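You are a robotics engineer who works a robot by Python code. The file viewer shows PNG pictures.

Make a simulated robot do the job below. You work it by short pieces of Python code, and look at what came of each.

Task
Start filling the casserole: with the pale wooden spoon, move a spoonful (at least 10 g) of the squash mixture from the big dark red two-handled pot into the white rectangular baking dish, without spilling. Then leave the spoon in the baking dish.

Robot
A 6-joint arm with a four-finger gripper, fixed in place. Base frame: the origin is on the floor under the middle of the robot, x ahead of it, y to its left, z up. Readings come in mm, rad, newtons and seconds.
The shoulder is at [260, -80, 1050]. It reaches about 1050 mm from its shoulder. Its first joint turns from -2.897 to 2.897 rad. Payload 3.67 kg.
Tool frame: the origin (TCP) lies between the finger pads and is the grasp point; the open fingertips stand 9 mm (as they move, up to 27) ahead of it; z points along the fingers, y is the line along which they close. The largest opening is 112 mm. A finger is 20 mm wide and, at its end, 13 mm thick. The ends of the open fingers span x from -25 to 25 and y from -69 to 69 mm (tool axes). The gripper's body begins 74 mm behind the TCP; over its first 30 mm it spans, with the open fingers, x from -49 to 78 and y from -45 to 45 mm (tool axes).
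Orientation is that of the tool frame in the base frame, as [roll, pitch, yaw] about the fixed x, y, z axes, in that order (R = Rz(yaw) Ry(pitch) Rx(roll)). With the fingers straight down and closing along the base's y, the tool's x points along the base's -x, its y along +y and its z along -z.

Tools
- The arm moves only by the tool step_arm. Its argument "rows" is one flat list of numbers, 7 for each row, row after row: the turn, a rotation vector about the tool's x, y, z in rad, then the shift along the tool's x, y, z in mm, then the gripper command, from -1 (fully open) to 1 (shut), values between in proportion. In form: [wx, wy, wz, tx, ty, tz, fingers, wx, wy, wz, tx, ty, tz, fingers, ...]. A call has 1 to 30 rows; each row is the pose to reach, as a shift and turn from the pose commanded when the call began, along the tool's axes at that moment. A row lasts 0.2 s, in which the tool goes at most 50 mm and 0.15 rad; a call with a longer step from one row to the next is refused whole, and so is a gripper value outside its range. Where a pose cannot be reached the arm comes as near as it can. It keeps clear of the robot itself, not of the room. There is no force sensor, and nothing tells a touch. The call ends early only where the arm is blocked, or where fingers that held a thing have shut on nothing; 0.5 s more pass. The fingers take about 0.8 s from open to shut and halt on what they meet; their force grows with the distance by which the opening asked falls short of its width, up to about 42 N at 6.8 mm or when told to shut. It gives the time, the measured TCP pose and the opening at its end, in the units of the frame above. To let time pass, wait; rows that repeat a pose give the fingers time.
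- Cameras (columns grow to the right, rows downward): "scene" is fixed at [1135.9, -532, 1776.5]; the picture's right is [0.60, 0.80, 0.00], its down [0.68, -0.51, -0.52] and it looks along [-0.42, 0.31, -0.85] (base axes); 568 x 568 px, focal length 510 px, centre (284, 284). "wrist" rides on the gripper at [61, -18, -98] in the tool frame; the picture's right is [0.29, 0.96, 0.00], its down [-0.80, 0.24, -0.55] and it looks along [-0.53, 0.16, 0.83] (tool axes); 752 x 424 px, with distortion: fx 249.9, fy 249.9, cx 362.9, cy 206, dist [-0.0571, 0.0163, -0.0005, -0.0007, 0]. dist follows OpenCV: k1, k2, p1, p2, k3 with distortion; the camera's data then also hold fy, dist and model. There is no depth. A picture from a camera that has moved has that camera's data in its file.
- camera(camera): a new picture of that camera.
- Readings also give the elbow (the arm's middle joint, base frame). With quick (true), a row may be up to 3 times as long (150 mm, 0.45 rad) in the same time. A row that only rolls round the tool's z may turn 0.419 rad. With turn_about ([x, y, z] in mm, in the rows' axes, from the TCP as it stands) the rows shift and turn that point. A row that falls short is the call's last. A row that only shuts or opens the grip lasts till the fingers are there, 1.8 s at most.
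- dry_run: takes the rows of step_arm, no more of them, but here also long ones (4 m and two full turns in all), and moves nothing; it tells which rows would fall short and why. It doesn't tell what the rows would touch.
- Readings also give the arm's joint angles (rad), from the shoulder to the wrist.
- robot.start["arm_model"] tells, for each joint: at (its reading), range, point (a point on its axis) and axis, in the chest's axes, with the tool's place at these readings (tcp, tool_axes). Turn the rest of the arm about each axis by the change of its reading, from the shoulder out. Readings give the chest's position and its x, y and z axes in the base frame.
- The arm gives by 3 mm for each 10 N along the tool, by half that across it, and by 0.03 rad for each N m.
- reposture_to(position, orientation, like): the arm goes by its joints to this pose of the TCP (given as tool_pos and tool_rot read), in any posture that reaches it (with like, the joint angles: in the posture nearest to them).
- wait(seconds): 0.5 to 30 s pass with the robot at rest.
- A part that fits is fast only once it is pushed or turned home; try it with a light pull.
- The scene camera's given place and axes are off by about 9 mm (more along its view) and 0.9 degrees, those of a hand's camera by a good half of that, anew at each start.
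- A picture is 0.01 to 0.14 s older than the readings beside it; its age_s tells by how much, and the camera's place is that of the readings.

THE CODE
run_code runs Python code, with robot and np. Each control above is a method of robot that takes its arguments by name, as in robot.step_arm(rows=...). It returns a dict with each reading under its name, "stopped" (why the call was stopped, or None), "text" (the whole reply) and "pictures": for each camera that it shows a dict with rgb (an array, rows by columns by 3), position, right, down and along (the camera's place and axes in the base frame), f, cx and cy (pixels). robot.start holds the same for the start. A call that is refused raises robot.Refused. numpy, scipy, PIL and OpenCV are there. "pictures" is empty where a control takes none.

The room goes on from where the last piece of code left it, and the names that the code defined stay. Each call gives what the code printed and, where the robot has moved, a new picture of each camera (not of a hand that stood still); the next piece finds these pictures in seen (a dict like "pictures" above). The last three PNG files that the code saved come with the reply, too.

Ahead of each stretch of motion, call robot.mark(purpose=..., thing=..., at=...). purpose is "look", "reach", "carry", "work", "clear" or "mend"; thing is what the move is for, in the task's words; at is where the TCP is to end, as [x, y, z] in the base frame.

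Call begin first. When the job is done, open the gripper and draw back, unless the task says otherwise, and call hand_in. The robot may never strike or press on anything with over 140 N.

Request:
begin()

```text
The code runs in /workdir/runs/start0.
t: 0.0
tool_pos: [449.7, 3.6, 1181.9]
tool_rot: [-3.141, -0.003, 3.141]
width: 112.2
joint angles: [-0.757, -0.538, 0.0, 2.253, 0.0, 1.426, 0.757]
elbow: [125.3, -206.6, 1437.0]
chest position: [260.5, -1.4, 1048.5]
chest axes: [[1.0, 0.0, -0.001], [0.0, 1.0, 0.0005], [0.001, -0.0005, 1.0]]
at 0 s; pictures: scene, wrist
```

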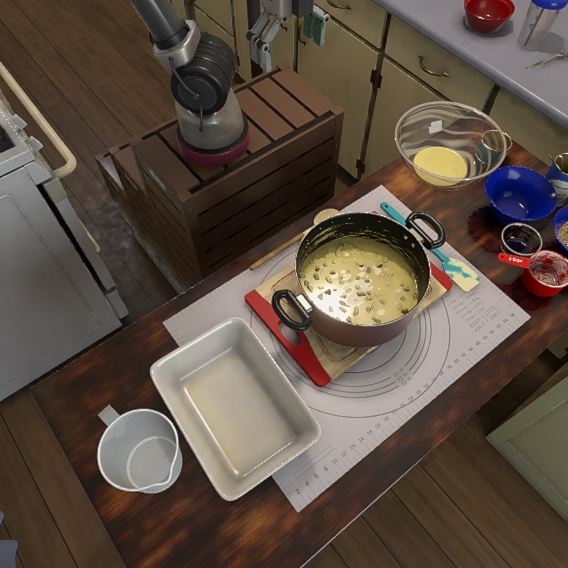

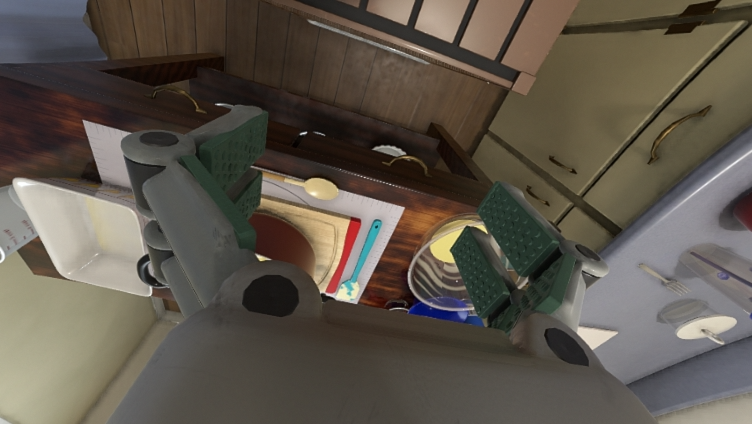

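```python
import cv2
from PIL import Image
s=robot.start
print({k:v for k,v in s.items() if k not in('pictures',)})
for k,p in s['pictures'].items():
    print(k,{a:b for a,b in p.items() if a!='rgb'})
def crop(p,box,sc,name):
    im=Image.fromarray(p['rgb']).crop(box)
    im=im.resize((int(im.width*sc),int(im.height*sc)),Image.BICUBIC); im.save(name)
P0=s['pictures']
crop(P0['scene'],(220,170,480,400),4,'a.png')
crop(P0['wrist'],(200,130,440,330),4,'b.png')
crop(P0['scene'],(80,290,360,530),4,'c.png')
```

```text
{'stopped': None, 'text': 't: 0.0\ntool_pos: [449.7, 3.6, 1181.9]\ntool_rot: [-3.141, -0.003, 3.141]\nwidth: 112.2\njoint angles: [-0.757, -0.538, 0.0, 2.253, 0.0, 1.426, 0.757]\nelbow: [125.3, -206.6, 1437.0]\nchest position: [260.5, -1.4, 1048.5]\nchest axes: [[1.0, 0.0, -0.001], [0.0, 1.0, 0.0005], [0.001, -0.0005, 1.0]]', 't': 0.0, 'tool_pos': [449.7, 3.6, 1181.9], 'tool_rot': [-3.141, -0.003, 3.141], 'width': 112.2, 'joint angles': [-0.757, -0.538, 0.0, 2.253, 0.0, 1.426, 0.757], 'elbow': [125.3, -206.6, 1437.0], 'chest position': [260.5, -1.4, 1048.5], 'chest axes': [[1.0, 0.0, -0.001], [0.0, 1.0, 0.0005], [0.001, -0.0005, 1.0]], 'arm_model': {'at': [-0.7573, -0.53774, 0.0, 2.25374, 0.0, 1.42576, 0.7573], 'range': [[-2.86234, 2.86234], [-1.46608, 2.05949], [0.0, 0.0], [0.03491, 2.56563], [-2.86234, 2.86234], [-2.00713, 2.00713], [-3.00197, 3.00197]], 'point': [[-0.9, -79.6, -148.9], [-1.1, -79.5, 1.1], [-48.6, -124.2, 110.3], [-134.3, -204.9, 385.7], [-43.6, -119.1, 407.9], [187.7, 4.5, 371.1], [187.7, 4.5, 301.1]], 'axis': [[0.001, -0.0005, -1.0], [-0.6869, 0.7267, -0.0011], [0.0, 0.0, 0.0], [-0.6869, 0.7267, -0.0011], [0.7192, 0.6796, -0.1443], [-0.6869, 0.7267, -0.0011], [0.001, -0.0006, -1.0]], 'slides': [False, False, False, False, False, False, False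], 'tcp': [187.9, 4.4, 134.6], 'tool_axes': [[-1.0, 0.0001, -0.001], [0.0001, 1.0, -0.0006], [0.001, -0.0006, -1.0]]}}
scene {'position': array([1135.9, -532. , 1776.5]), 'right': array([0.6025, 0.7981, 0.    ]), 'down': array([ 0.6814, -0.5144, -0.5206]), 'along': array([-0.4155,  0.3137, -0.8538]), 'f': 510.4, 'cx': 284.0, 'cy': 284.0, 'age_s': 0.077}
wrist {'position': array([ 389.4,  -16.6, 1281.2]), 'right': array([-0.29 ,  0.957,  0.001]), 'down': array([0.7978, 0.2413, 0.5524]), 'along': array([ 0.5285,  0.1611, -0.8335]), 'f': 249.9, 'cx': 362.9, 'cy': 206.0, 'fy': 249.9, 'dist': array([-0.0571,  0.0163, -0.0005, -0.0007,  0.    ]), 'model': 'radial', 'age_s': 0.068}
at 0 s; pictures: a.png, b.png, c.png
```

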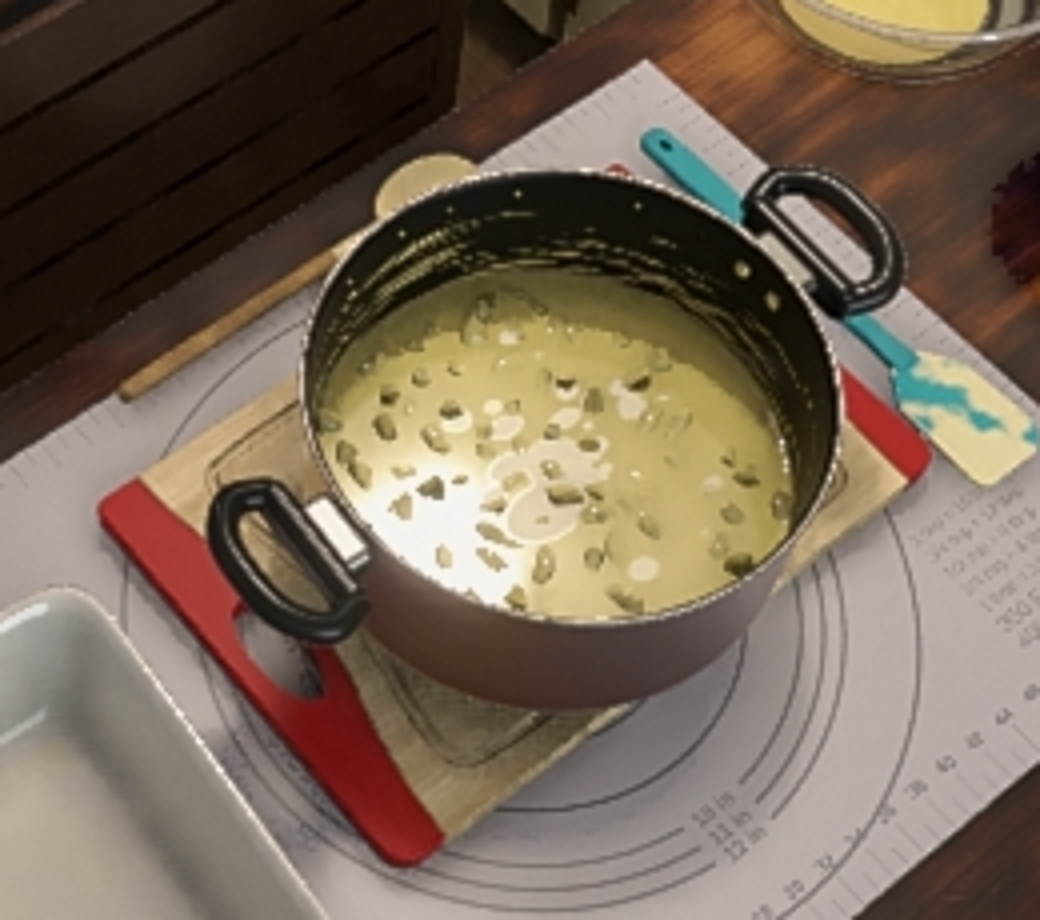

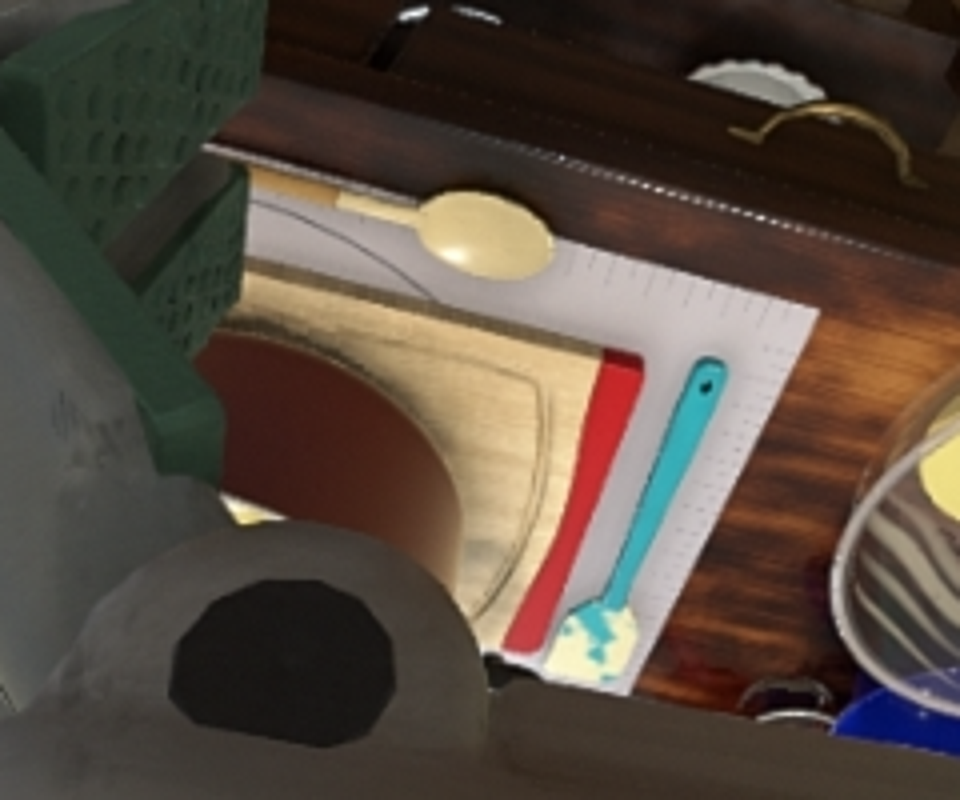

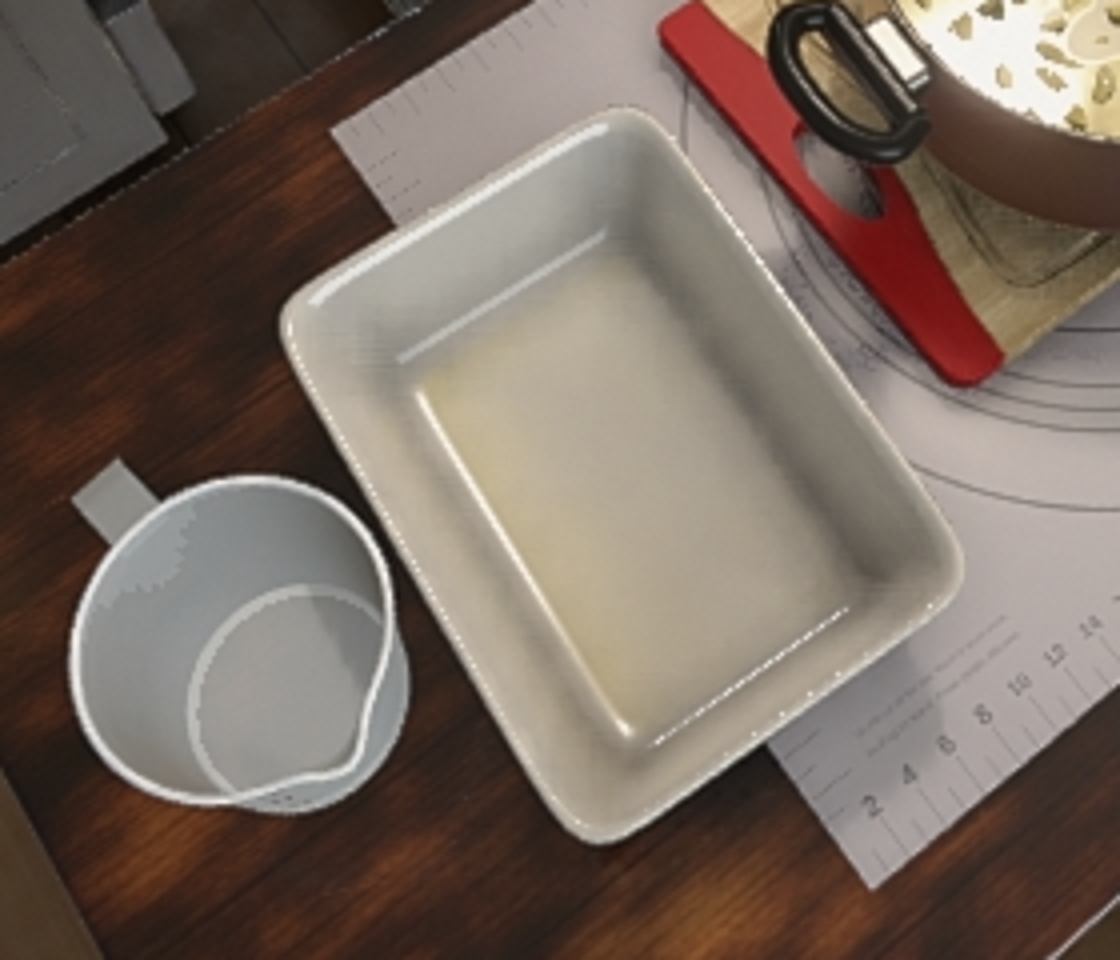

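```python
from scipy.spatial.transform import Rotation as Rot
from scipy.optimize import least_squares
np.set_printoptions(precision=3,suppress=True,linewidth=150)
def ray(p,uv):
    u,v=uv
    if 'dist' in p:
        K=np.array([[p['f'],0,p['cx']],[0,p['fy'],p['cy']],[0,0,1]])
        x,y=cv2.undistortPointsIter(np.array([[[u,v]]],float),K,np.array(p['dist'],float),None,None,(3,100,1e-9))[0,0]
    else: x,y=(u-p['cx'])/p['f'],(v-p['cy'])/p['f']
    d=x*p['right']+y*p['down']+p['along']; return np.array(p['position'],float),d/np.linalg.norm(d)
def onz(p,uv,z):
    o,d=ray(p,uv); return o+d*(z-o[2])/d[2]
def proj(p,X):
    X=np.atleast_2d(X)-p['position']; z=X@p['along']; x=X@p['right']/z; y=X@p['down']/z
    if 'dist' in p:
        k1,k2,p1,p2,k3=p['dist']; r=x*x+y*y; g=1+k1*r+k2*r*r+k3*r**3
        x,y=x*g+2*p1*x*y+p2*(r+2*x*x), y*g+p1*(r+2*y*y)+2*p2*x*y
    return np.c_[x*p['f']+p['cx'],y*p.get('fy',p['f'])+p['cy']]
def tri(*obs):
    A=np.zeros((3,3));b=np.zeros(3);L=[]
    for p,uv in obs:
        o,d=ray(p,uv);M=np.eye(3)-np.outer(d,d);A+=M;b+=M@o;L.append((o,M))
    X=np.linalg.solve(A,b);return X,[round(float(np.linalg.norm(M@(X-o))),1) for o,M in L]
S,W=P0['scene'],P0['wrist']
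print('matcorner',tri((S,(381.75,185)),(W,(405,207.5))))
print('spat hole',tri((S,(386.25,206.5)),(W,(376.5,226.75))))
print('matcorner2',tri((S,(162.75,322.5)),(W,(83,121))))
print('board corner',tri((S,(375,211.5)),(W,(360.5,221))))
crop(W,(0,90,200,320),4,'b.png')
crop(S,(235,195,355,285),8,'a.png')
```

```text
matcorner (array([622.496, 139.815, 882.383]), [0.7, 0.7])
spat hole (array([678.982, 100.396, 887.689]), [0.4, 0.4])
matcorner2 (array([ 622.554, -442.373,  866.478]), [4.2, 4.2])
board corner (array([674.831,  67.307, 888.927]), [2.5, 2.5])
at 0 s; pictures: b.png, a.png
```

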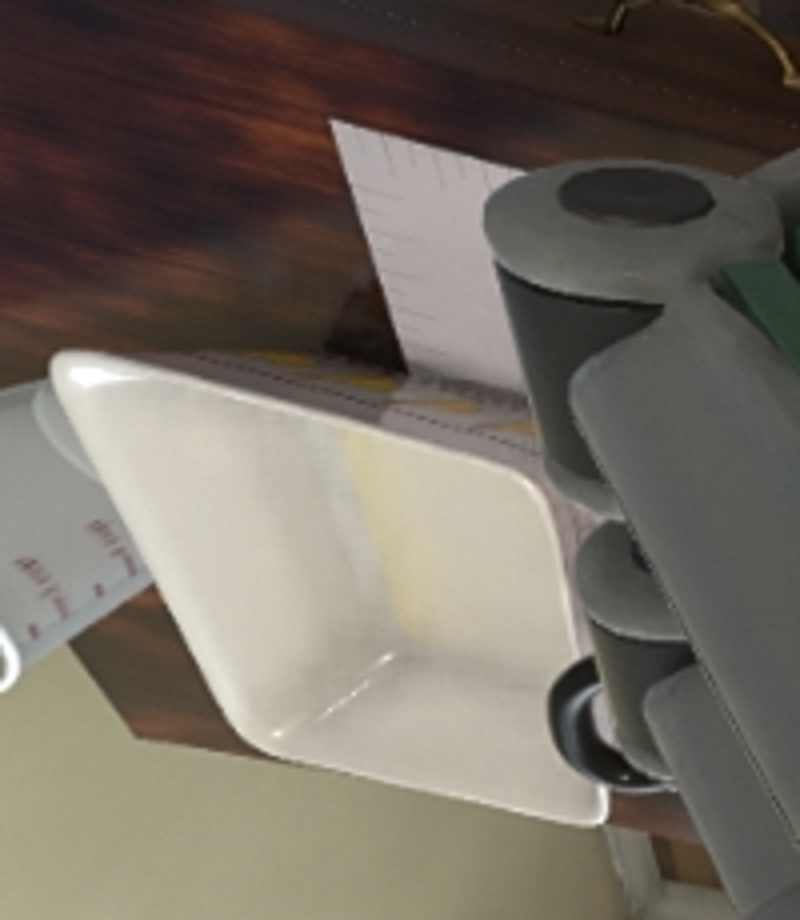

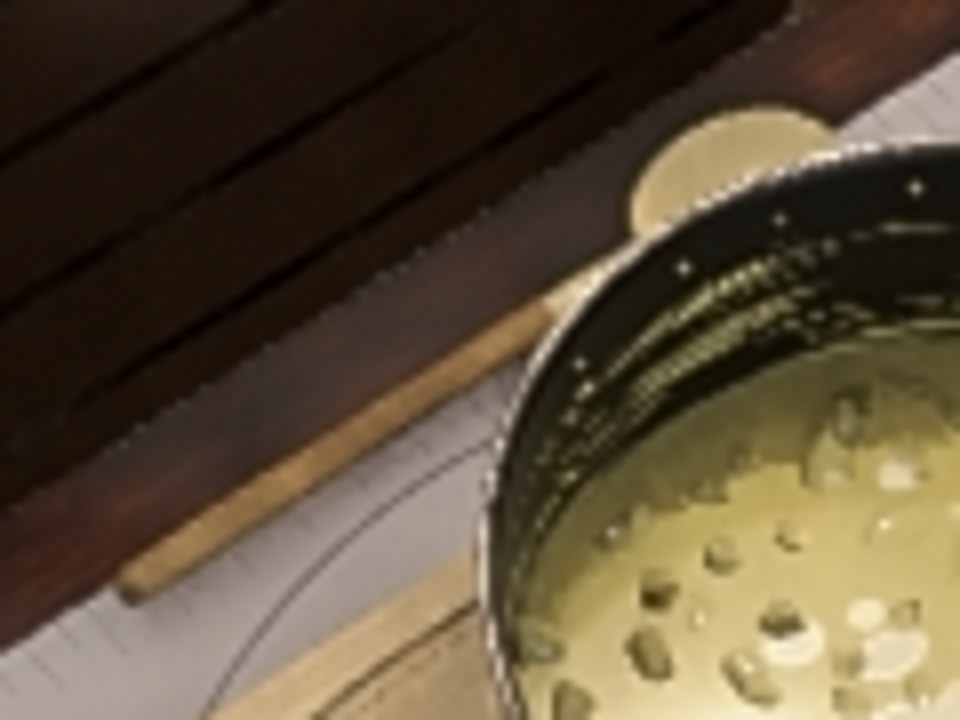

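```python
zt=875
for n,uv in dict(mat1=(381.75,185),mat2=(162.75,322.5),mat3=(298,512),mat4=(530.5,317)).items(): print(n,onz(S,uv,zt))
print('W mat1',onz(W,(405,207.5),zt),'mat2',onz(W,(82.7,120),zt))
print('handle end',onz(S,(235+122/8,195+588/8),zt+7))
print('paint edge',tri((S,(235+547/8,195+313/8)),(W,(200+337/4,130+198/4))))
for n,uv in dict(paint=(337,198),neck=(420,218),tip=(555,250),s1=(480,191),s2=(495,281),h=(250,178)).items(): print(n,onz(W,(200+uv[0]/4,130+uv[1]/4),zt+10))
rim=np.array([(303,380),(320,290),(380,218),(470,178),(560,169),(660,185),(745,230),(810,310),(840,410),(825,490),(770,560),(690,606),(590,622),(490,607),(410,568),(350,510),(315,445)])/4+[220,170]
for z in (1000,1010,1020,1030,1040):
    pts=np.array([onz(S,uv,z) for uv in rim])
    r=least_squares(lambda q:np.hypot(pts[:,0]-q[0],pts[:,1]-q[1])-q[2],[800,-100,120]); print(z,r.x,np.std(r.fun))
bot=np.array([(225,330),(300,345),(360,380),(420,435),(455,490)])/4+[200,130]
pts=np.array([onz(W,uv,892) for uv in bot]);print(pts)
bs=np.array([(400,660),(470,695),(560,711),(650,695),(720,655)])/4+[220,170]
pts2=np.array([onz(S,uv,892) for uv in bs]);print(pts2)
pts=np.r_[pts,pts2]
r=least_squares(lambda q:np.hypot(pts[:,0]-q[0],pts[:,1]-q[1])-q[2],[800,-100,120]); print(r.x,r.fun)
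print('dish', tri((S,(80+288/4,290+308/4)),(W,(56/4,90+358/4))), tri((S,(80+635/4,290+108/4)),(W,(535/4,90+478/4))),tri((S,(80+590/4,290+842/4)),(W,(245/4,90+742/4))),tri((S,(80+962/4,290+580/4)),(W,(604/4,90+822/4))),sep='\n')
```

```text
mat1 [618.248 146.171 875.   ]
mat2 [ 623.881 -445.892  875.   ]
mat3 [1057.408 -444.199  875.   ]
mat4 [1054.163  144.422  875.   ]
W mat1 [626.443 142.012 875.   ] mat2 [ 618.063 -429.515  875.   ]
handle end [ 627.766 -236.804  882.   ]
paint edge (array([626.365, -92.408, 884.374]), [1.7, 1.7])
paint [626.948 -90.913 885.   ]
neck [626.324 -53.496 885.   ]
tip [624.987   8.884 885.   ]
s1 [605.141 -30.226 885.   ]
s2 [649.49  -14.045 885.   ]
h [ 628.065 -129.422  885.   ]
1000 [ 811.123 -107.837  123.17 ] 1.0181945075350187
1010 [ 815.306 -113.3    121.584] 1.005081893142997
1020 [ 819.488 -118.762  119.998] 0.991969278751047
1030 [ 823.671 -124.225  118.412] 0.9788566643590997
1040 [ 827.853 -129.687  116.826] 0.9657440499671451
[[ 709.755 -132.855  892.   ]
 [ 708.116  -97.062  892.   ]
 [ 721.025  -66.212  892.   ]
 [ 747.849  -31.776  892.   ]
 [ 780.925   -7.406  892.   ]]
[[ 838.159 -220.906  892.   ]
 [ 872.334 -206.008  892.   ]
 [ 904.213 -177.468  892.   ]
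 [ 923.698 -137.969  892.   ]
 [ 928.451  -96.913  892.   ]]
[ 818.164 -112.173  109.381] [ 0.984  1.7   -1.916 -2.573  1.808  1.175 -1.032 -1.363 -0.74   1.956]
dish
(array([ 724.058, -509.317,  933.611]), [2.2, 2.2])
(array([ 732.858, -331.881,  933.087]), [1.1, 1.1])
(array([ 982.086, -528.148,  928.876]), [2.3, 2.3])
(array([ 992.836, -347.718,  930.075]), [0.8, 0.8])
at 0 s; pictures: none, as the robot has not moved
```

```python
mix=np.array([(318,425),(345,375),(400,320),(470,278),(540,265),(620,280),(700,325),(760,395),(790,470)])/4+[220,170]
for z in (930,940,950,960,970):
    pts=np.array([onz(S,uv,z) for uv in mix])
    r=least_squares(lambda q:np.hypot(pts[:,0]-q[0],pts[:,1]-q[1])-q[2],[800,-100,120]); print(z,r.x,np.std(r.fun), np.hypot(pts[:,0]-817.4,pts[:,1]+116))
def pose(r): return np.array(r['tool_pos'],float),Rot.from_euler('xyz',r['tool_rot'])
cmd=list(pose(robot.start)); gcur=-1.0
def gw(w): return float(np.clip(1-2*w/112,-1,1))
def mkrows(path):
    p0,R0=cmd; rows=[]
    for p,R,g in path:
        rows+=list((R0.inv()*R).as_rotvec())+list(R0.inv().apply(np.array(p)-p0))+[g]
    return [float(x) for x in rows]
log=[]
def go(path):
    global gcur
    r=robot.step_arm(rows=mkrows(path))
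    cmd[0],cmd[1]=np.array(path[-1][0],float),path[-1][1]; gcur=path[-1][2]
    p,R=pose(r); print(r['text']); print('stopped',r['stopped'],'err',p-cmd[0],(R*cmd[1].inv()).as_rotvec())
    log.append(r); return r
def ease(n): 
    t=np.arange(1,n+1)/n; return t*t*(3-2*t)
def slerp(R0,R1,s): return R0*Rot.from_rotvec((R0.inv()*R1).as_rotvec()*s)
def bez(P,s):
    P=[np.array(p,float) for p in P]
    while len(P)>1: P=[a*(1-s)+b*s for a,b in zip(P,P[1:])]
    return P[0]
def seg(p1,R1,g1,n,via=(),start=None):
    p0,R0,g0=start if start else (cmd[0],cmd[1],gcur)
    return [(bez([p0,*via,p1],s),slerp(R0,R1,s),g0+(g1-g0)*s) for s in ease(n)]
def steps(path):
    P=[(cmd[0],cmd[1],0)]+list(path)
    return len(path),max(np.linalg.norm(np.array(a[0])-b[0]) for a,b in zip(P,P[1:])),max((a[1].inv()*b[1]).magnitude() for a,b in zip(P,P[1:]))
Rd=Rot.from_matrix(np.diag([-1.,1,-1]))
Rg=Rot.from_euler('z',90,degrees=True)*Rd
path=seg([625,-180,1010],Rg,gw(60),16,via=[(590,-170,1130)])
print(steps(path)); print(robot.dry_run(rows=mkrows(path))['text'])
crop(S,(220,0,350,90),7,'a.png')
```

```text
930 [ 811.685 -105.939  112.781] 2.331510088223795 [113.501 112.269 113.894 122.082 126.686 125.882 122.496 118.756 118.198]
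940 [ 815.515 -110.972  111.449] 2.3039671456598896 [112.4   109.408 108.818 115.316 119.16  118.243 115.619 113.591 115.128]
950 [ 819.345 -116.005  110.117] 2.2764242030911634 [111.647 106.887 103.98  108.642 111.651 110.609 108.825 108.65  112.377]
960 [ 823.175 -121.039  108.785] 2.248881260525065 [111.247 104.732  99.415 102.079 104.164 102.979 102.129 103.967 109.971]
970 [ 827.005 -126.072  107.452] 2.2213383179589385 [111.206 102.965  95.161  95.65   96.704  95.356  95.552  99.577 107.933]
(16, np.float64(31.139314883630508), 0.1465505721265441)
every row is in reach
at 0 s; pictures: scene, wrist, a.png
```

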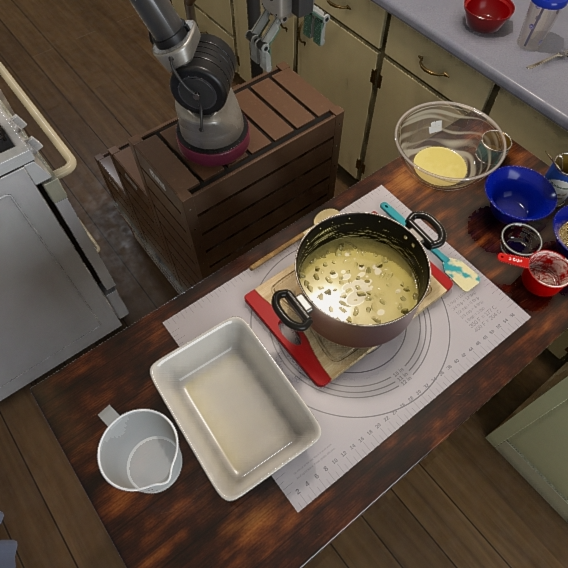

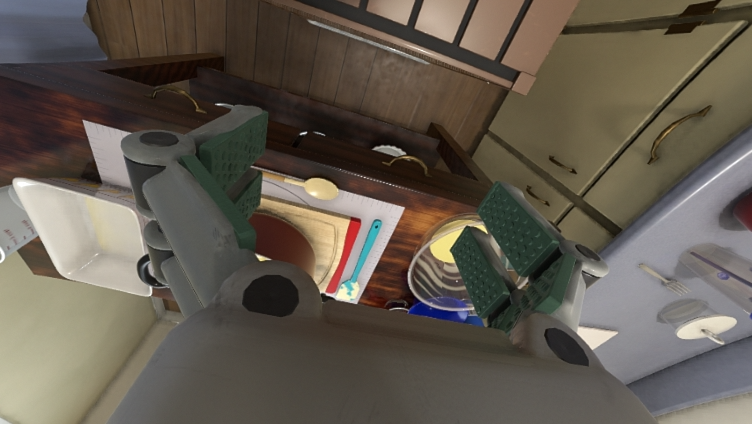

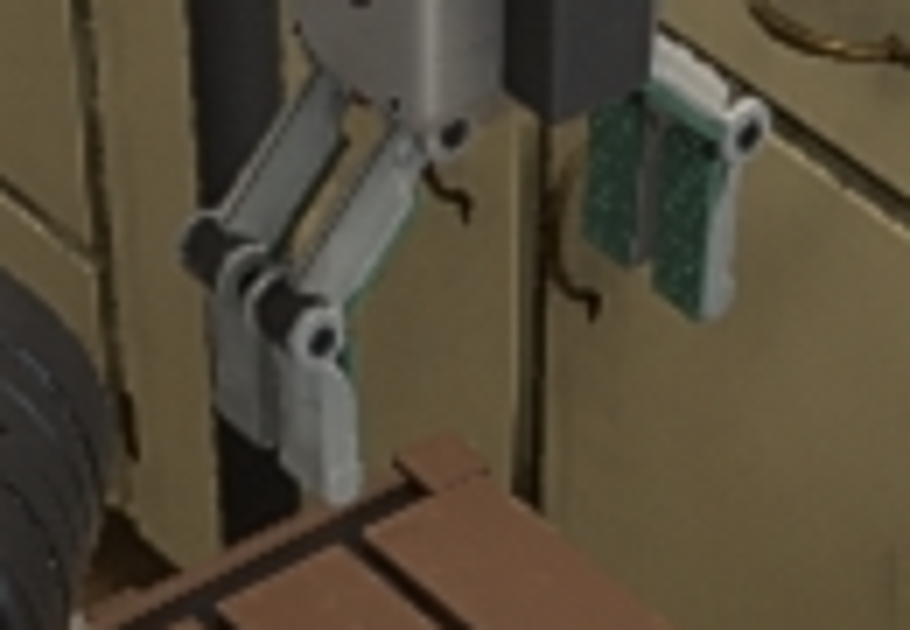

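```python
robot.mark(purpose="reach",thing="pale wooden spoon",at=[627,-178,904])
path=seg([626,-178,985],Rg,gw(50),17,via=[(610,-178,1130)])
print(steps(path)); r=go(path)
```

```text
(17, np.float64(30.91994909810482), 0.1384921748930506)
t: 4.2
tool_pos: [627.2, -177.5, 985.9]
tool_rot: [3.141, -0.002, -1.576]
width: 49.3
joint angles: [0.075, 0.103, 0.0, 2.274, -0.002, 0.763, -1.639]
elbow: [342.6, -85.9, 1469.4]
joints allow a turn about the tool's z of: [4.538, -1.222]
chest position: [260.9, -1.5, 1048.4]
chest axes: [[1.0, 0.0, -0.0014], [0.0, 1.0, 0.0005], [0.0014, -0.0005, 1.0]]
stopped None err [1.2 0.5 0.9] [-0.002  0.001 -0.005]
at 4 s; pictures: scene, wrist
```

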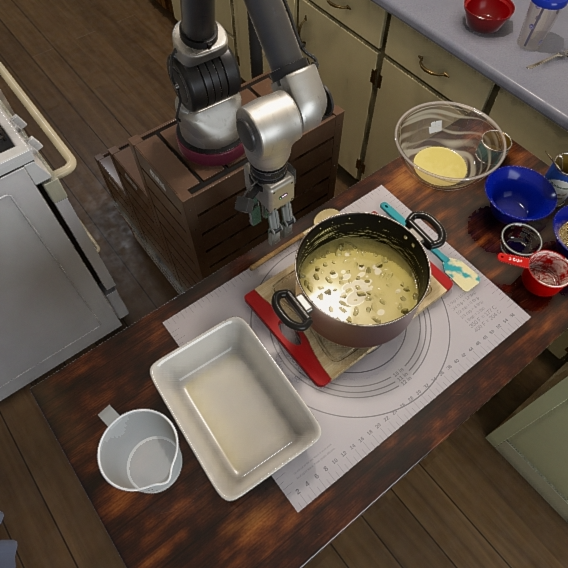

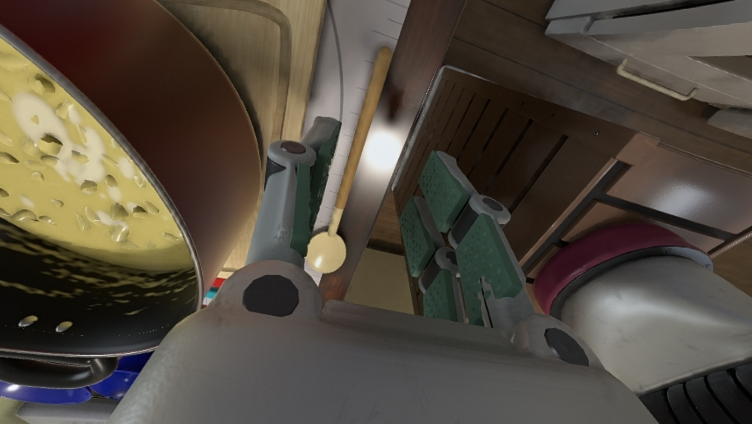

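```python
S1,W1=seen['scene'],seen['wrist']; r1=r
print({a:b for a,b in W1.items() if a!='rgb'})
for rr,w in((robot.start,W),(r1,W1)):
    p,R=pose(rr); print(R.inv().apply(w['position']-p),R.inv().apply(w['along']),R.inv().apply(w['right']))
crop(W1,(270,30,520,290),4,'a.png')
crop(W1,(0,0,280,400),3,'b.png')
crop(S1,(220,160,350,290),8,'c.png')
```

```text
{'position': array([ 646. , -241.4, 1085.6]), 'right': array([-0.959, -0.282,  0.001]), 'down': array([-0.235,  0.798,  0.555]), 'along': array([-0.157,  0.533, -0.832]), 'f': 249.9, 'cx': 362.9, 'cy': 206.0, 'fy': 249.9, 'dist': array([-0.057,  0.016, -0.001, -0.001,  0.   ]), 'model': 'radial', 'age_s': 0.08}
[ 60.586 -20.294 -99.107] [-0.531  0.162  0.832] [ 0.291  0.957 -0.001]
[ 64.001 -19.073 -99.584] [-0.533  0.159  0.831] [0.287 0.958 0.001]
at 4 s; pictures: a.png, b.png, c.png
```

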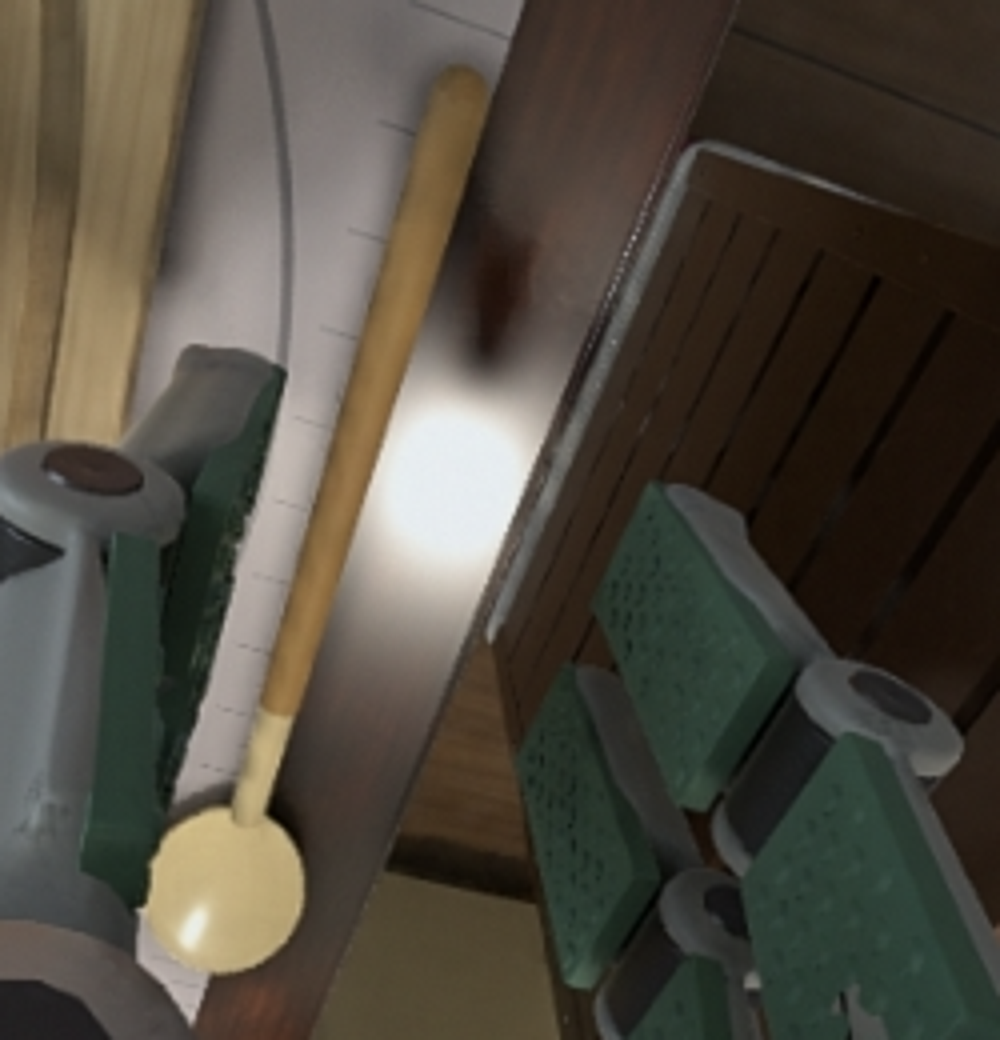

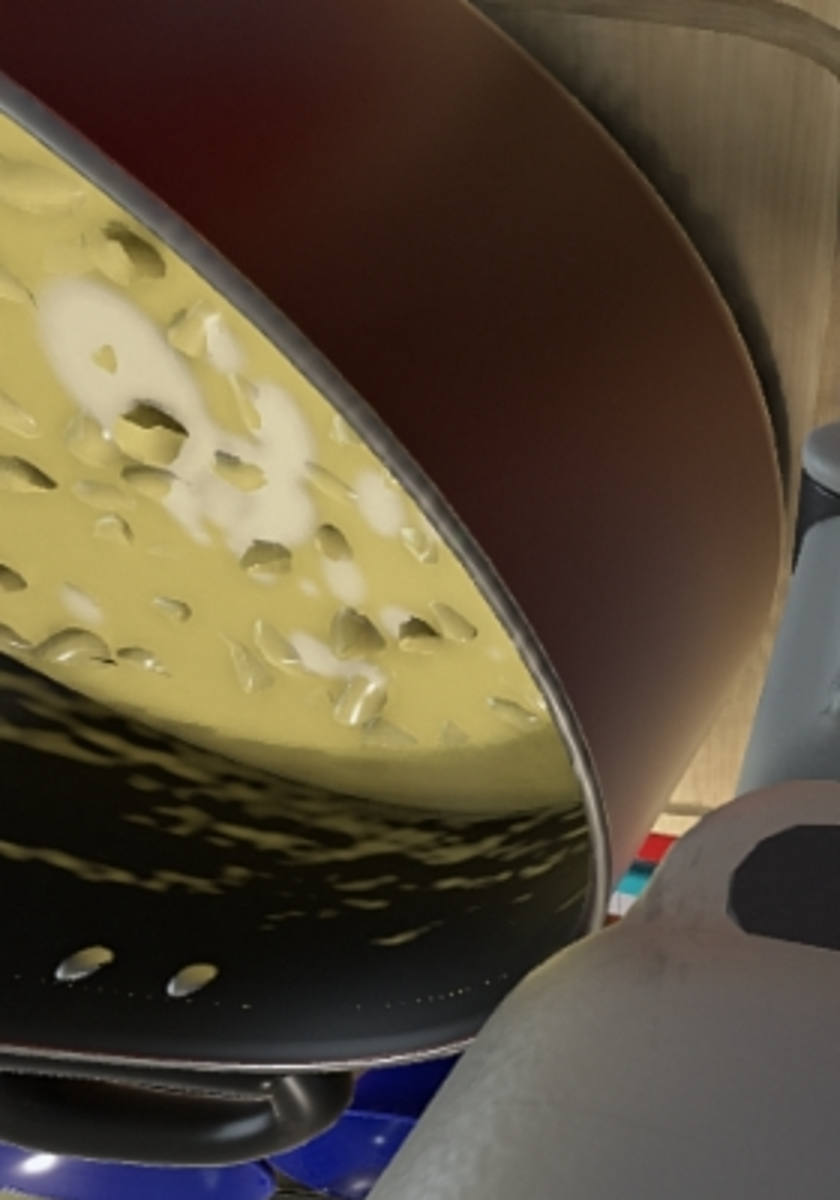

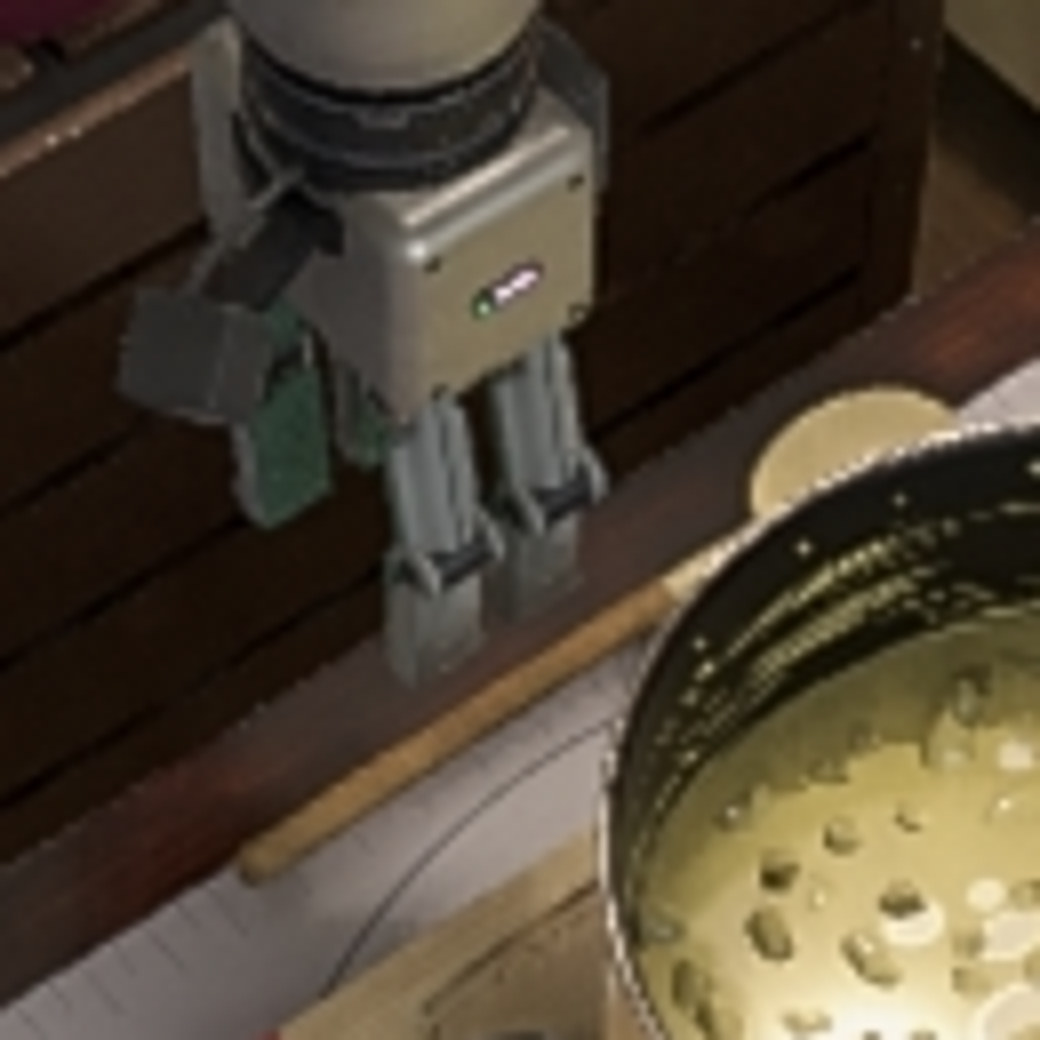

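```python
A=lambda u,v:(270+u/4-.5,30+v/4-.5)
B=lambda u,v:(u/3-.5,v/3-.5)
C=lambda u,v:(220+u/8-.5,160+v/8-.5)
Wb=lambda u,v:(200+u/4-.5,130+v/4-.5)
Sa=lambda u,v:(220+u/4-.5,170+v/4-.5)
T=dict(W1); T.update(position=np.array([61.,-18,-98]),right=np.array([.289,.9573,0]),along=np.array([-.532,.1605,.8315])); T['down']=np.cross(T['along'],T['right'])
for z in (20,24,27): print(z,[onz(T,A(*uv),z)[:2] for uv in[(285,368),(652,482),(594,605),(566,666),(520,765)]])
print([onz(T,uv,9) for uv in[(268,111),(496,181)]])
print('paint',tri((W1,A(277,713)),(W,Wb(337,198))),tri((W1,A(277,713)),(S1,C(667,590))))
print('end',tri((W1,A(462,70)),(S1,C(243,868))))
print('tip',tri((W1,A(212,973)),(W,Wb(555,250))))
print('neck',tri((W1,A(248,822)),(W,Wb(422,219))))
print('rivets',tri((W1,B(84,964)),(S,Sa(772,302))),tri((W1,B(191,980)),(S,Sa(742,269))))
print('mix',tri((W1,B(105,358)),(S,Sa(543,520))),tri((W1,B(80,603)),(S,Sa(712,484))),tri((W1,B(380,502)),(S,Sa(505,428))))
crop(W,(420,160,620,340),5,'a.png');crop(W,(180,90,300,230),6,'b.png')
crop(W1,(300,215,360,285),14,'c.png')
```

```text
20 [array([ 27.824, -18.759]), array([27.55 , 28.235]), array([ 9.518, 28.253]), array([-0.409, 28.383]), array([-18.293,  28.567])]
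24 [array([ 26.7  , -18.785]), array([26.416, 29.803]), array([ 7.772, 29.82 ]), array([-2.49 , 29.955]), array([-20.981,  30.145])]
27 [array([ 25.856, -18.805]), array([25.565, 30.978]), array([ 6.464, 30.996]), array([-4.051, 31.134]), array([-22.997,  31.329])]
[array([ 26.586, -48.786,   9.   ]), array([25.501, 60.897,  9.   ])]
paint (array([630.676, -95.107, 874.049]), [2.2, 2.2]) (array([ 628.459, -100.546,  888.093]), [5.1, 5.1])
end (array([ 632.168, -241.939,  893.996]), [1.6, 1.6])
tip (array([627.94 ,   7.088, 874.055]), [2.7, 2.7])
neck (array([630.252, -56.016, 873.145]), [2.7, 2.7])
rivets (array([834.863,  -3.009, 989.013]), [6.5, 6.5]) (array([812.9  ,  -1.141, 989.238]), [6.9, 6.9])
mix (array([ 835.244, -140.388,  931.062]), [5.9, 5.9]) (array([870.615, -63.552, 930.539]), [7.2, 7.2]) (array([ 785.7  , -120.741,  931.332]), [5.5, 5.5])
at 4 s; pictures: a.png, b.png, c.png
```

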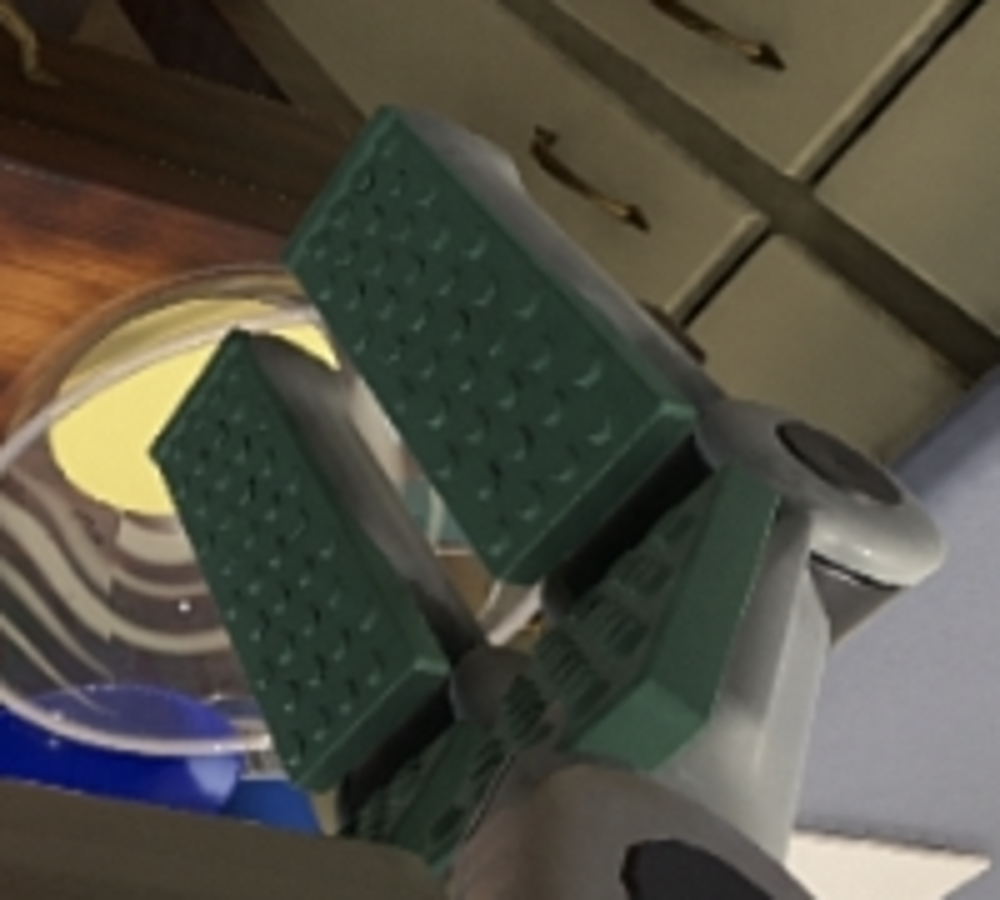

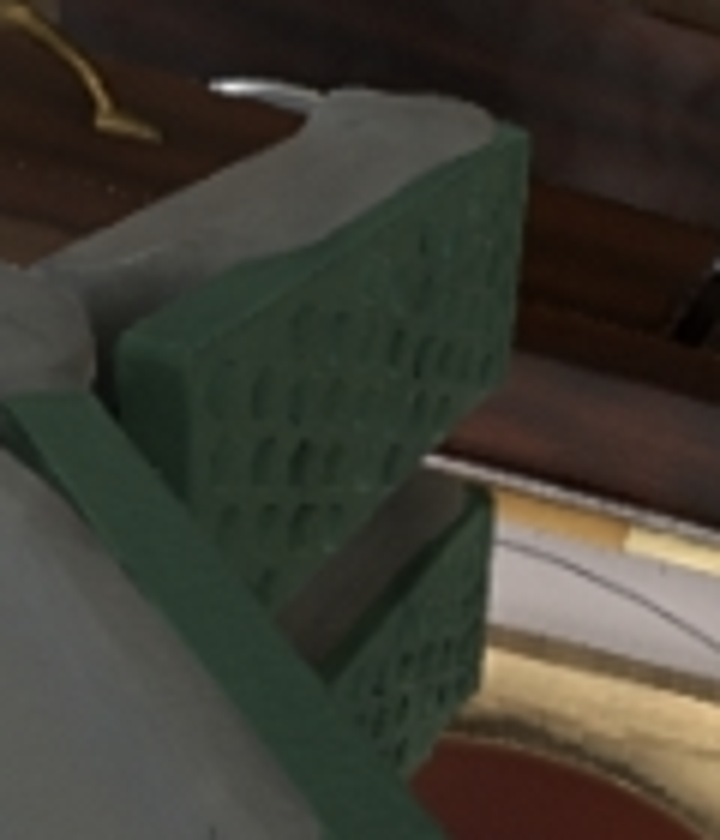

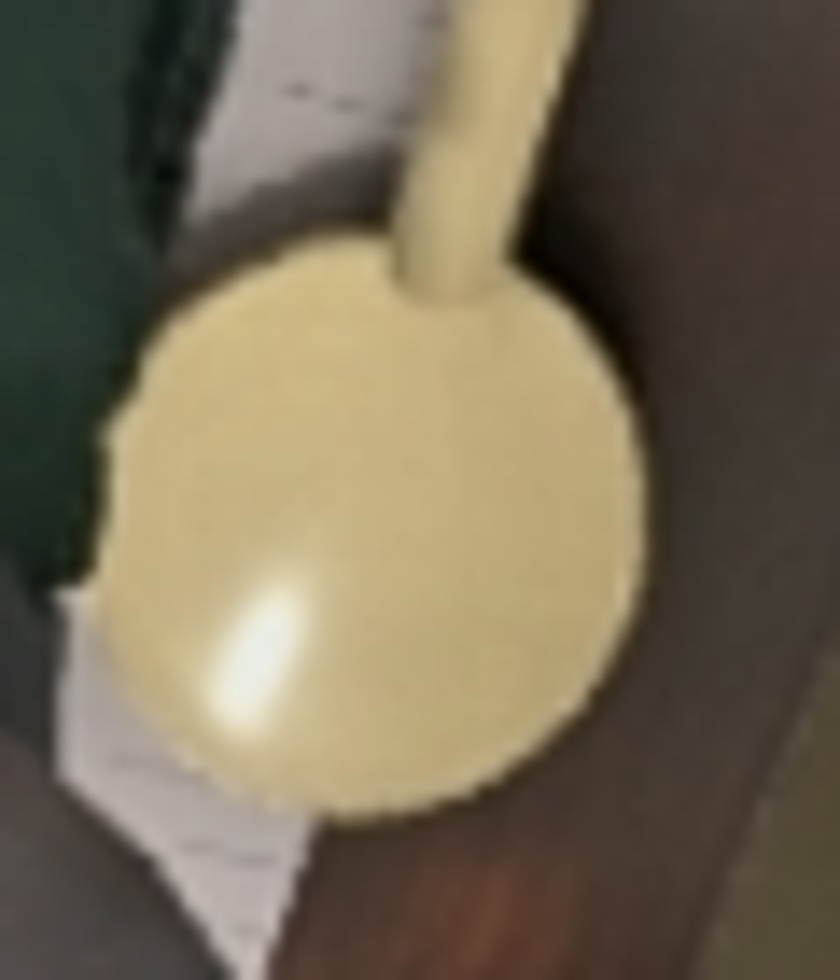

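```python
Fa=lambda u,v:(420+u/5-.5,160+v/5-.5); Fb=lambda u,v:(180+u/6-.5,90+v/6-.5); G=lambda u,v:(220+u/7-.5,v/7-.5)
Sc=lambda u,v:(80+u/4-.5,290+v/4-.5); Wl=lambda u,v:(u/4-.5,90+v/4-.5)
def camR(p): return Rot.from_matrix(np.c_[p['right'],p['down'],p['along']])
def mk(p,pos,R):
    q=dict(p);M=R.as_matrix();q.update(position=pos,right=M[:,0],down=M[:,1],along=M[:,2]);return q
def toolfrom(r,w):
    p,R=pose(r); R2=camR(w)*camR(T).inv(); R=slerp(R,R2,.5); p2=w['position']-R.apply(T['position']); return (p+p2)/2,R
views={0:(toolfrom(robot.start,W),W),1:(toolfrom(r1,W1),W1)}
# world points: name -> list of (view or 'S', uv)
obs={'mat1':[('S',Sa(647,60)),(0,Wb(820,310))],'hole':[('S',Sa(665,146)),(0,Wb(706,387))],'mat2':[('S',Sc(331,130)),(0,Wl(331,120))],
'paint':[('S',C(667,590)),(0,Wb(337,198)),(1,A(277,713))],'end':[('S',C(245,868)),(1,A(462,70))],'tip':[(1,A(212,973)),(0,Wb(555,250))],'neck':[(1,A(249,820)),(0,Wb(422,219))],
'riv1':[(1,B(84,964)),('S',Sa(772,302))],'riv2':[(1,B(191,980)),('S',Sa(742,269))],
'm1':[(1,B(105,358)),('S',Sa(543,520))],'m2':[(1,B(80,603)),('S',Sa(712,484))],'m3':[(1,B(380,502)),('S',Sa(505,428))]}
# finger points: (view, cam, x,y, ztip key, uv)
fing=[(0,'W',24.5,56,'o',Fa(385,108)),(0,'W',5.5,56,'o',Fa(284,258)),(0,'W',-5.5,56,'o',Fa(233,333)),(0,'W',-24.5,56,'o',Fa(151,453)),
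(0,'W',24.5,-56,'o',Fb(528,132)),(0,'W',5.5,-56,'o',Fb(510,385)),(0,'W',-5.5,-56,'o',Fb(494,495)),(0,'W',-24.5,-56,'o',Fb(480,695)),
(1,'W',24.5,-24.7,'a',A(285,368)),(1,'W',24.5,24.7,'a',A(652,482)),(1,'W',5.5,24.7,'a',A(594,605)),(1,'W',-5.5,24.7,'a',A(566,666)),(1,'W',-24.5,24.7,'a',A(520,765)),
(0,'S',-24.5,56,'o',G(700,320)),(0,'S',24.5,56,'o',G(584,232)),(1,'S',24.5,24.7,'a',C(265,528)),(1,'S',5.5,24.7,'a',C(332,488))]
def bundle():
    names=list(obs);vk=list(views);zk=sorted({f[4] for f in fing})
    def un(x):
        Tc=mk(T,T['position']+x[:3],Rot.from_rotvec(x[3:6])*camR(T)); Sc_=mk(S,S['position']+x[6:9],Rot.from_rotvec(x[9:12])*camR(S))
        cams={'S':Sc_};tp={};i=12
        for k in vk:
            (p,R),w=views[k];p=p+x[i:i+3];R=Rot.from_rotvec(x[i+3:i+6])*R;i+=6;tp[k]=(p,R)
            cams[k]=mk(w,p+R.apply(Tc['position']),R*camR(Tc))
        z=dict(zip(zk,x[i:i+len(zk)]));i+=len(zk)
        return Tc,cams,tp,z,dict(zip(names,x[i:].reshape(-1,3)))
    def f(x):
        Tc,cams,tp,z,X=un(x);r=list(x[:3]/3)+list(x[3:6]/.006)+list(x[6:9]/6)+list(x[9:12]/.01)
        for j in range(len(vk)): r+=list(x[12+6*j:15+6*j]/.8)+list(x[15+6*j:18+6*j]/.002)
        r.append((z['o']-8.7)/.5)
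        for n in names:
            for k,uv in obs[n]: r+=list((proj(cams[k],X[n])[0]-uv)/.7)
        for k,c,a,b,zz,uv in fing:
            q=np.array([a,b,z[zz]])
            r+=list((proj(Tc,q)[0]-uv)/1.2) if c=='W' else list((proj(cams['S'],tp[k][0]+tp[k][1].apply(q))[0]-uv)/.8)
        ms=[n for n in names if n.startswith('mat')]
        r+=[(X[n][2]-X['mat1'][2])/.5 for n in ms[1:]]
        return np.array(r)
    c0={'S':S,**{k:views[k][1] for k in vk}}
    x0=np.r_[np.zeros(12+6*len(vk)),[20]*len(zk),np.concatenate([tri(*[(c0[k],uv) for k,uv in obs[n]])[0] for n in names])]
    s=least_squares(f,x0,x_scale='jac');sd=np.sqrt(np.diag(np.linalg.inv(s.jac.T@s.jac)))
    out=un(s.x);print('rms',np.sqrt(np.mean(s.fun**2)),np.abs(s.fun).max(),s.x[:12],out[3])
    for n,e in zip(names,sd[-3*len(names):].reshape(-1,3)): print(n,out[4][n],e)
    return out
Tc,cams,tp,zf,X=bundle()
```

```text
rms 0.4349362162878011 1.9878834790292164 [-0.232 -5.964 -2.073  0.005 -0.005 -0.003 -1.807  0.733 -5.015 -0.009 -0.005 -0.011] {'a': np.float64(25.747464978217405), 'o': np.float64(8.722606439416044)}
mat1 [631.776 137.164 870.156] [1.758 2.197 2.737]
hole [688.591  95.566 879.275] [1.78  2.033 3.006]
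mat2 [ 627.595 -447.86   870.083] [1.885 1.952 2.739]
paint [634.954 -99.091 881.477] [1.031 1.321 2.466]
end [ 636.449 -241.092  879.936] [1.047 1.012 3.923]
tip [631.716   1.821 880.064] [1.206 1.73  2.567]
neck [634.16  -60.863 879.417] [1.101 1.526 2.567]
riv1 [841.511  -5.94  988.491] [1.54  1.85  1.828]
riv2 [819.819  -4.308 988.48 ] [1.458 1.874 1.812]
m1 [ 843.148 -141.753  929.308] [1.693 1.32  1.867]
m2 [878.113 -65.813 929.301] [1.759 1.655 2.009]
m3 [ 793.54  -121.617  929.231] [1.48  1.424 1.972]
at 4 s; pictures: none, as the robot has not moved
```

```python
rimS=[Sa(*uv) for uv in [(303,380),(320,290),(380,218),(470,178),(560,169),(660,185),(745,230),(810,310),(840,410),(825,490),(770,560),(690,606),(590,622),(490,607),(410,568),(350,510),(315,445)]]
rimW=[B(*uv) for uv in [(0,92),(170,228),(350,410),(480,570),(570,730),(600,880),(440,1052),(250,1066),(0,1052)]]
def fitc(L,x0):
    def f(q): return [np.hypot(*(onz(c,uv,q[3])[:2]-q[:2]))-q[2] for c,uv in L]
    r=least_squares(f,x0);print(r.x,np.std(r.fun));return r.x
fitc([(cams['S'],u) for u in rimS]+[(cams[1],u) for u in rimW],[820,-115,120,1010])
mixS=[Sa(*uv) for uv in[(318,425),(345,375),(400,320),(470,278),(540,265),(620,280),(700,325),(760,395),(790,470)]]
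mixW=[B(*uv) for uv in[(0,652),(100,695),(200,745),(300,782),(400,805),(500,813),(575,800)]]
fitc([(cams['S'],u) for u in mixS]+[(cams[1],u) for u in mixW],[820,-115,120,940])
for n,uv in dict(a=(282,325),b=(635,108),c=(962,570),d=(600,843)).items(): print('dish',n,onz(cams['S'],Sc(*uv),932))
for a,b in [((288,308),(56,358)),((635,108),(535,478)),((590,842),(245,742)),((962,580),(604,822))]: print(tri((cams['S'],Sc(*a)),(cams[0],Wl(*b))))
for uv in [(410,375),(620,235),(860,590),(635,745)]: print('floor',onz(cams['S'],Sc(*uv),878))
for uv in [(431,100),(487,110),(360,345),(412,358),(262,706),(294,716),(147,885),(304,885)]: print('spoon',onz(cams[1],A(*uv),878))
for uv in [(480,191),(495,281)]: print(onz(cams[0],Wb(*uv),880))
for z in (970,1000):print('cup',[onz(cams['S'],Sc(*uv),z) for uv in[(72,660),(250,478),(392,610),(210,803),(95,480)]])
print('cupbot',[onz(cams['S'],Sc(*uv),873) for uv in[(190,710),(310,587),(408,680),(290,812)]])
print('pothandles',[onz(cams['S'],Sa(*uv),995) for uv in[(210,520),(245,610),(330,640),(790,168),(880,215),(880,305)]])
```

```text
[ 822.628 -119.466  120.379 1005.297] 0.8845049874880504
[ 821.289 -115.355  112.191  928.243] 1.9637324900028907
dish a [ 731.255 -519.672  932.   ]
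dish b [ 738.557 -337.264  932.   ]
dish c [ 993.813 -353.326  932.   ]
dish d [ 988.894 -529.069  932.   ]
(array([ 729.113, -514.14 ,  939.319]), [0.5, 0.5])
(array([ 739.557, -339.117,  935.885]), [1.3, 1.3])
(array([ 985.397, -534.055,  937.049]), [2.8, 2.8])
(array([ 998.023, -355.817,  935.678]), [1.0, 1.0])
floor [ 762.339 -484.801  878.   ]
floor [ 764.165 -369.251  878.   ]
floor [ 964.422 -382.238  878.   ]
floor [ 957.165 -495.852  878.   ]
spoon [ 640.114 -235.022  878.   ]
spoon [ 629.868 -236.472  878.   ]
spoon [ 640.22  -189.364  878.   ]
spoon [ 629.296 -189.933  878.   ]
spoon [639.114 -97.274 878.   ]
spoon [630.654 -96.653 878.   ]
spoon [656.826 -27.065 878.   ]
spoon [613.606 -40.439 878.   ]
[611.781 -38.035 880.   ]
[657.051 -21.478 880.   ]
cup [array([ 818.563, -651.883,  970.   ]), array([ 798.14 , -562.908,  970.   ]), array([ 877.292, -545.281,  970.   ]), array([ 896.165, -635.248,  970.   ]), array([ 760.925, -612.322,  970.   ])]
cup [array([ 830.374, -647.368, 1000.   ]), array([ 810.715, -561.724, 1000.   ]), array([ 886.904, -544.757, 1000.   ]), array([ 905.071, -631.356, 1000.   ]), array([ 774.893, -609.288, 1000.   ])]
cupbot [array([ 829.542, -636.453,  873.   ]), array([ 815.901, -570.071,  873.   ]), array([ 875.487, -557.   ,  873.   ]), array([ 890.657, -623.397,  873.   ])]
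pothandles [array([ 777.032, -286.296,  995.   ]), array([ 821.025, -300.83 ,  995.   ]), array([ 854.092, -281.138,  995.   ]), array([793.348,  52.329, 995.   ]), array([839.823,  65.712, 995.   ]), array([876.186,  27.354, 995.   ])]
at 4 s; pictures: none, as the robot has not moved
```

```python
Rg2=Rot.from_euler('z',90.6,degrees=True)*Rd
path=seg([634,-172,920],Rg2,gw(34),6,via=[(634,-172,950)])
print(steps(path)); r2=go(path)
```

```text
(6, np.float64(16.21541090420118), 0.0025210311417698827)
t: 6.5
tool_pos: [634.1, -172.9, 922.0]
tool_rot: [-3.14, -0.002, -1.56]
width: 35.3
joint angles: [0.058, 0.232, 0.0, 2.33, -0.007, 0.572, -1.634]
elbow: [395.7, -88.8, 1453.5]
joints allow a turn about the tool's z of: [4.538, -1.396]
chest position: [260.9, -1.4, 1048.4]
chest axes: [[1.0, 0.0, -0.0014], [0.0, 1.0, 0.0005], [0.0014, -0.0005, 1.0]]
stopped None err [ 0.1 -0.9  2. ] [-0.002 -0.002  0.   ]
at 6 s; pictures: scene, wrist
```

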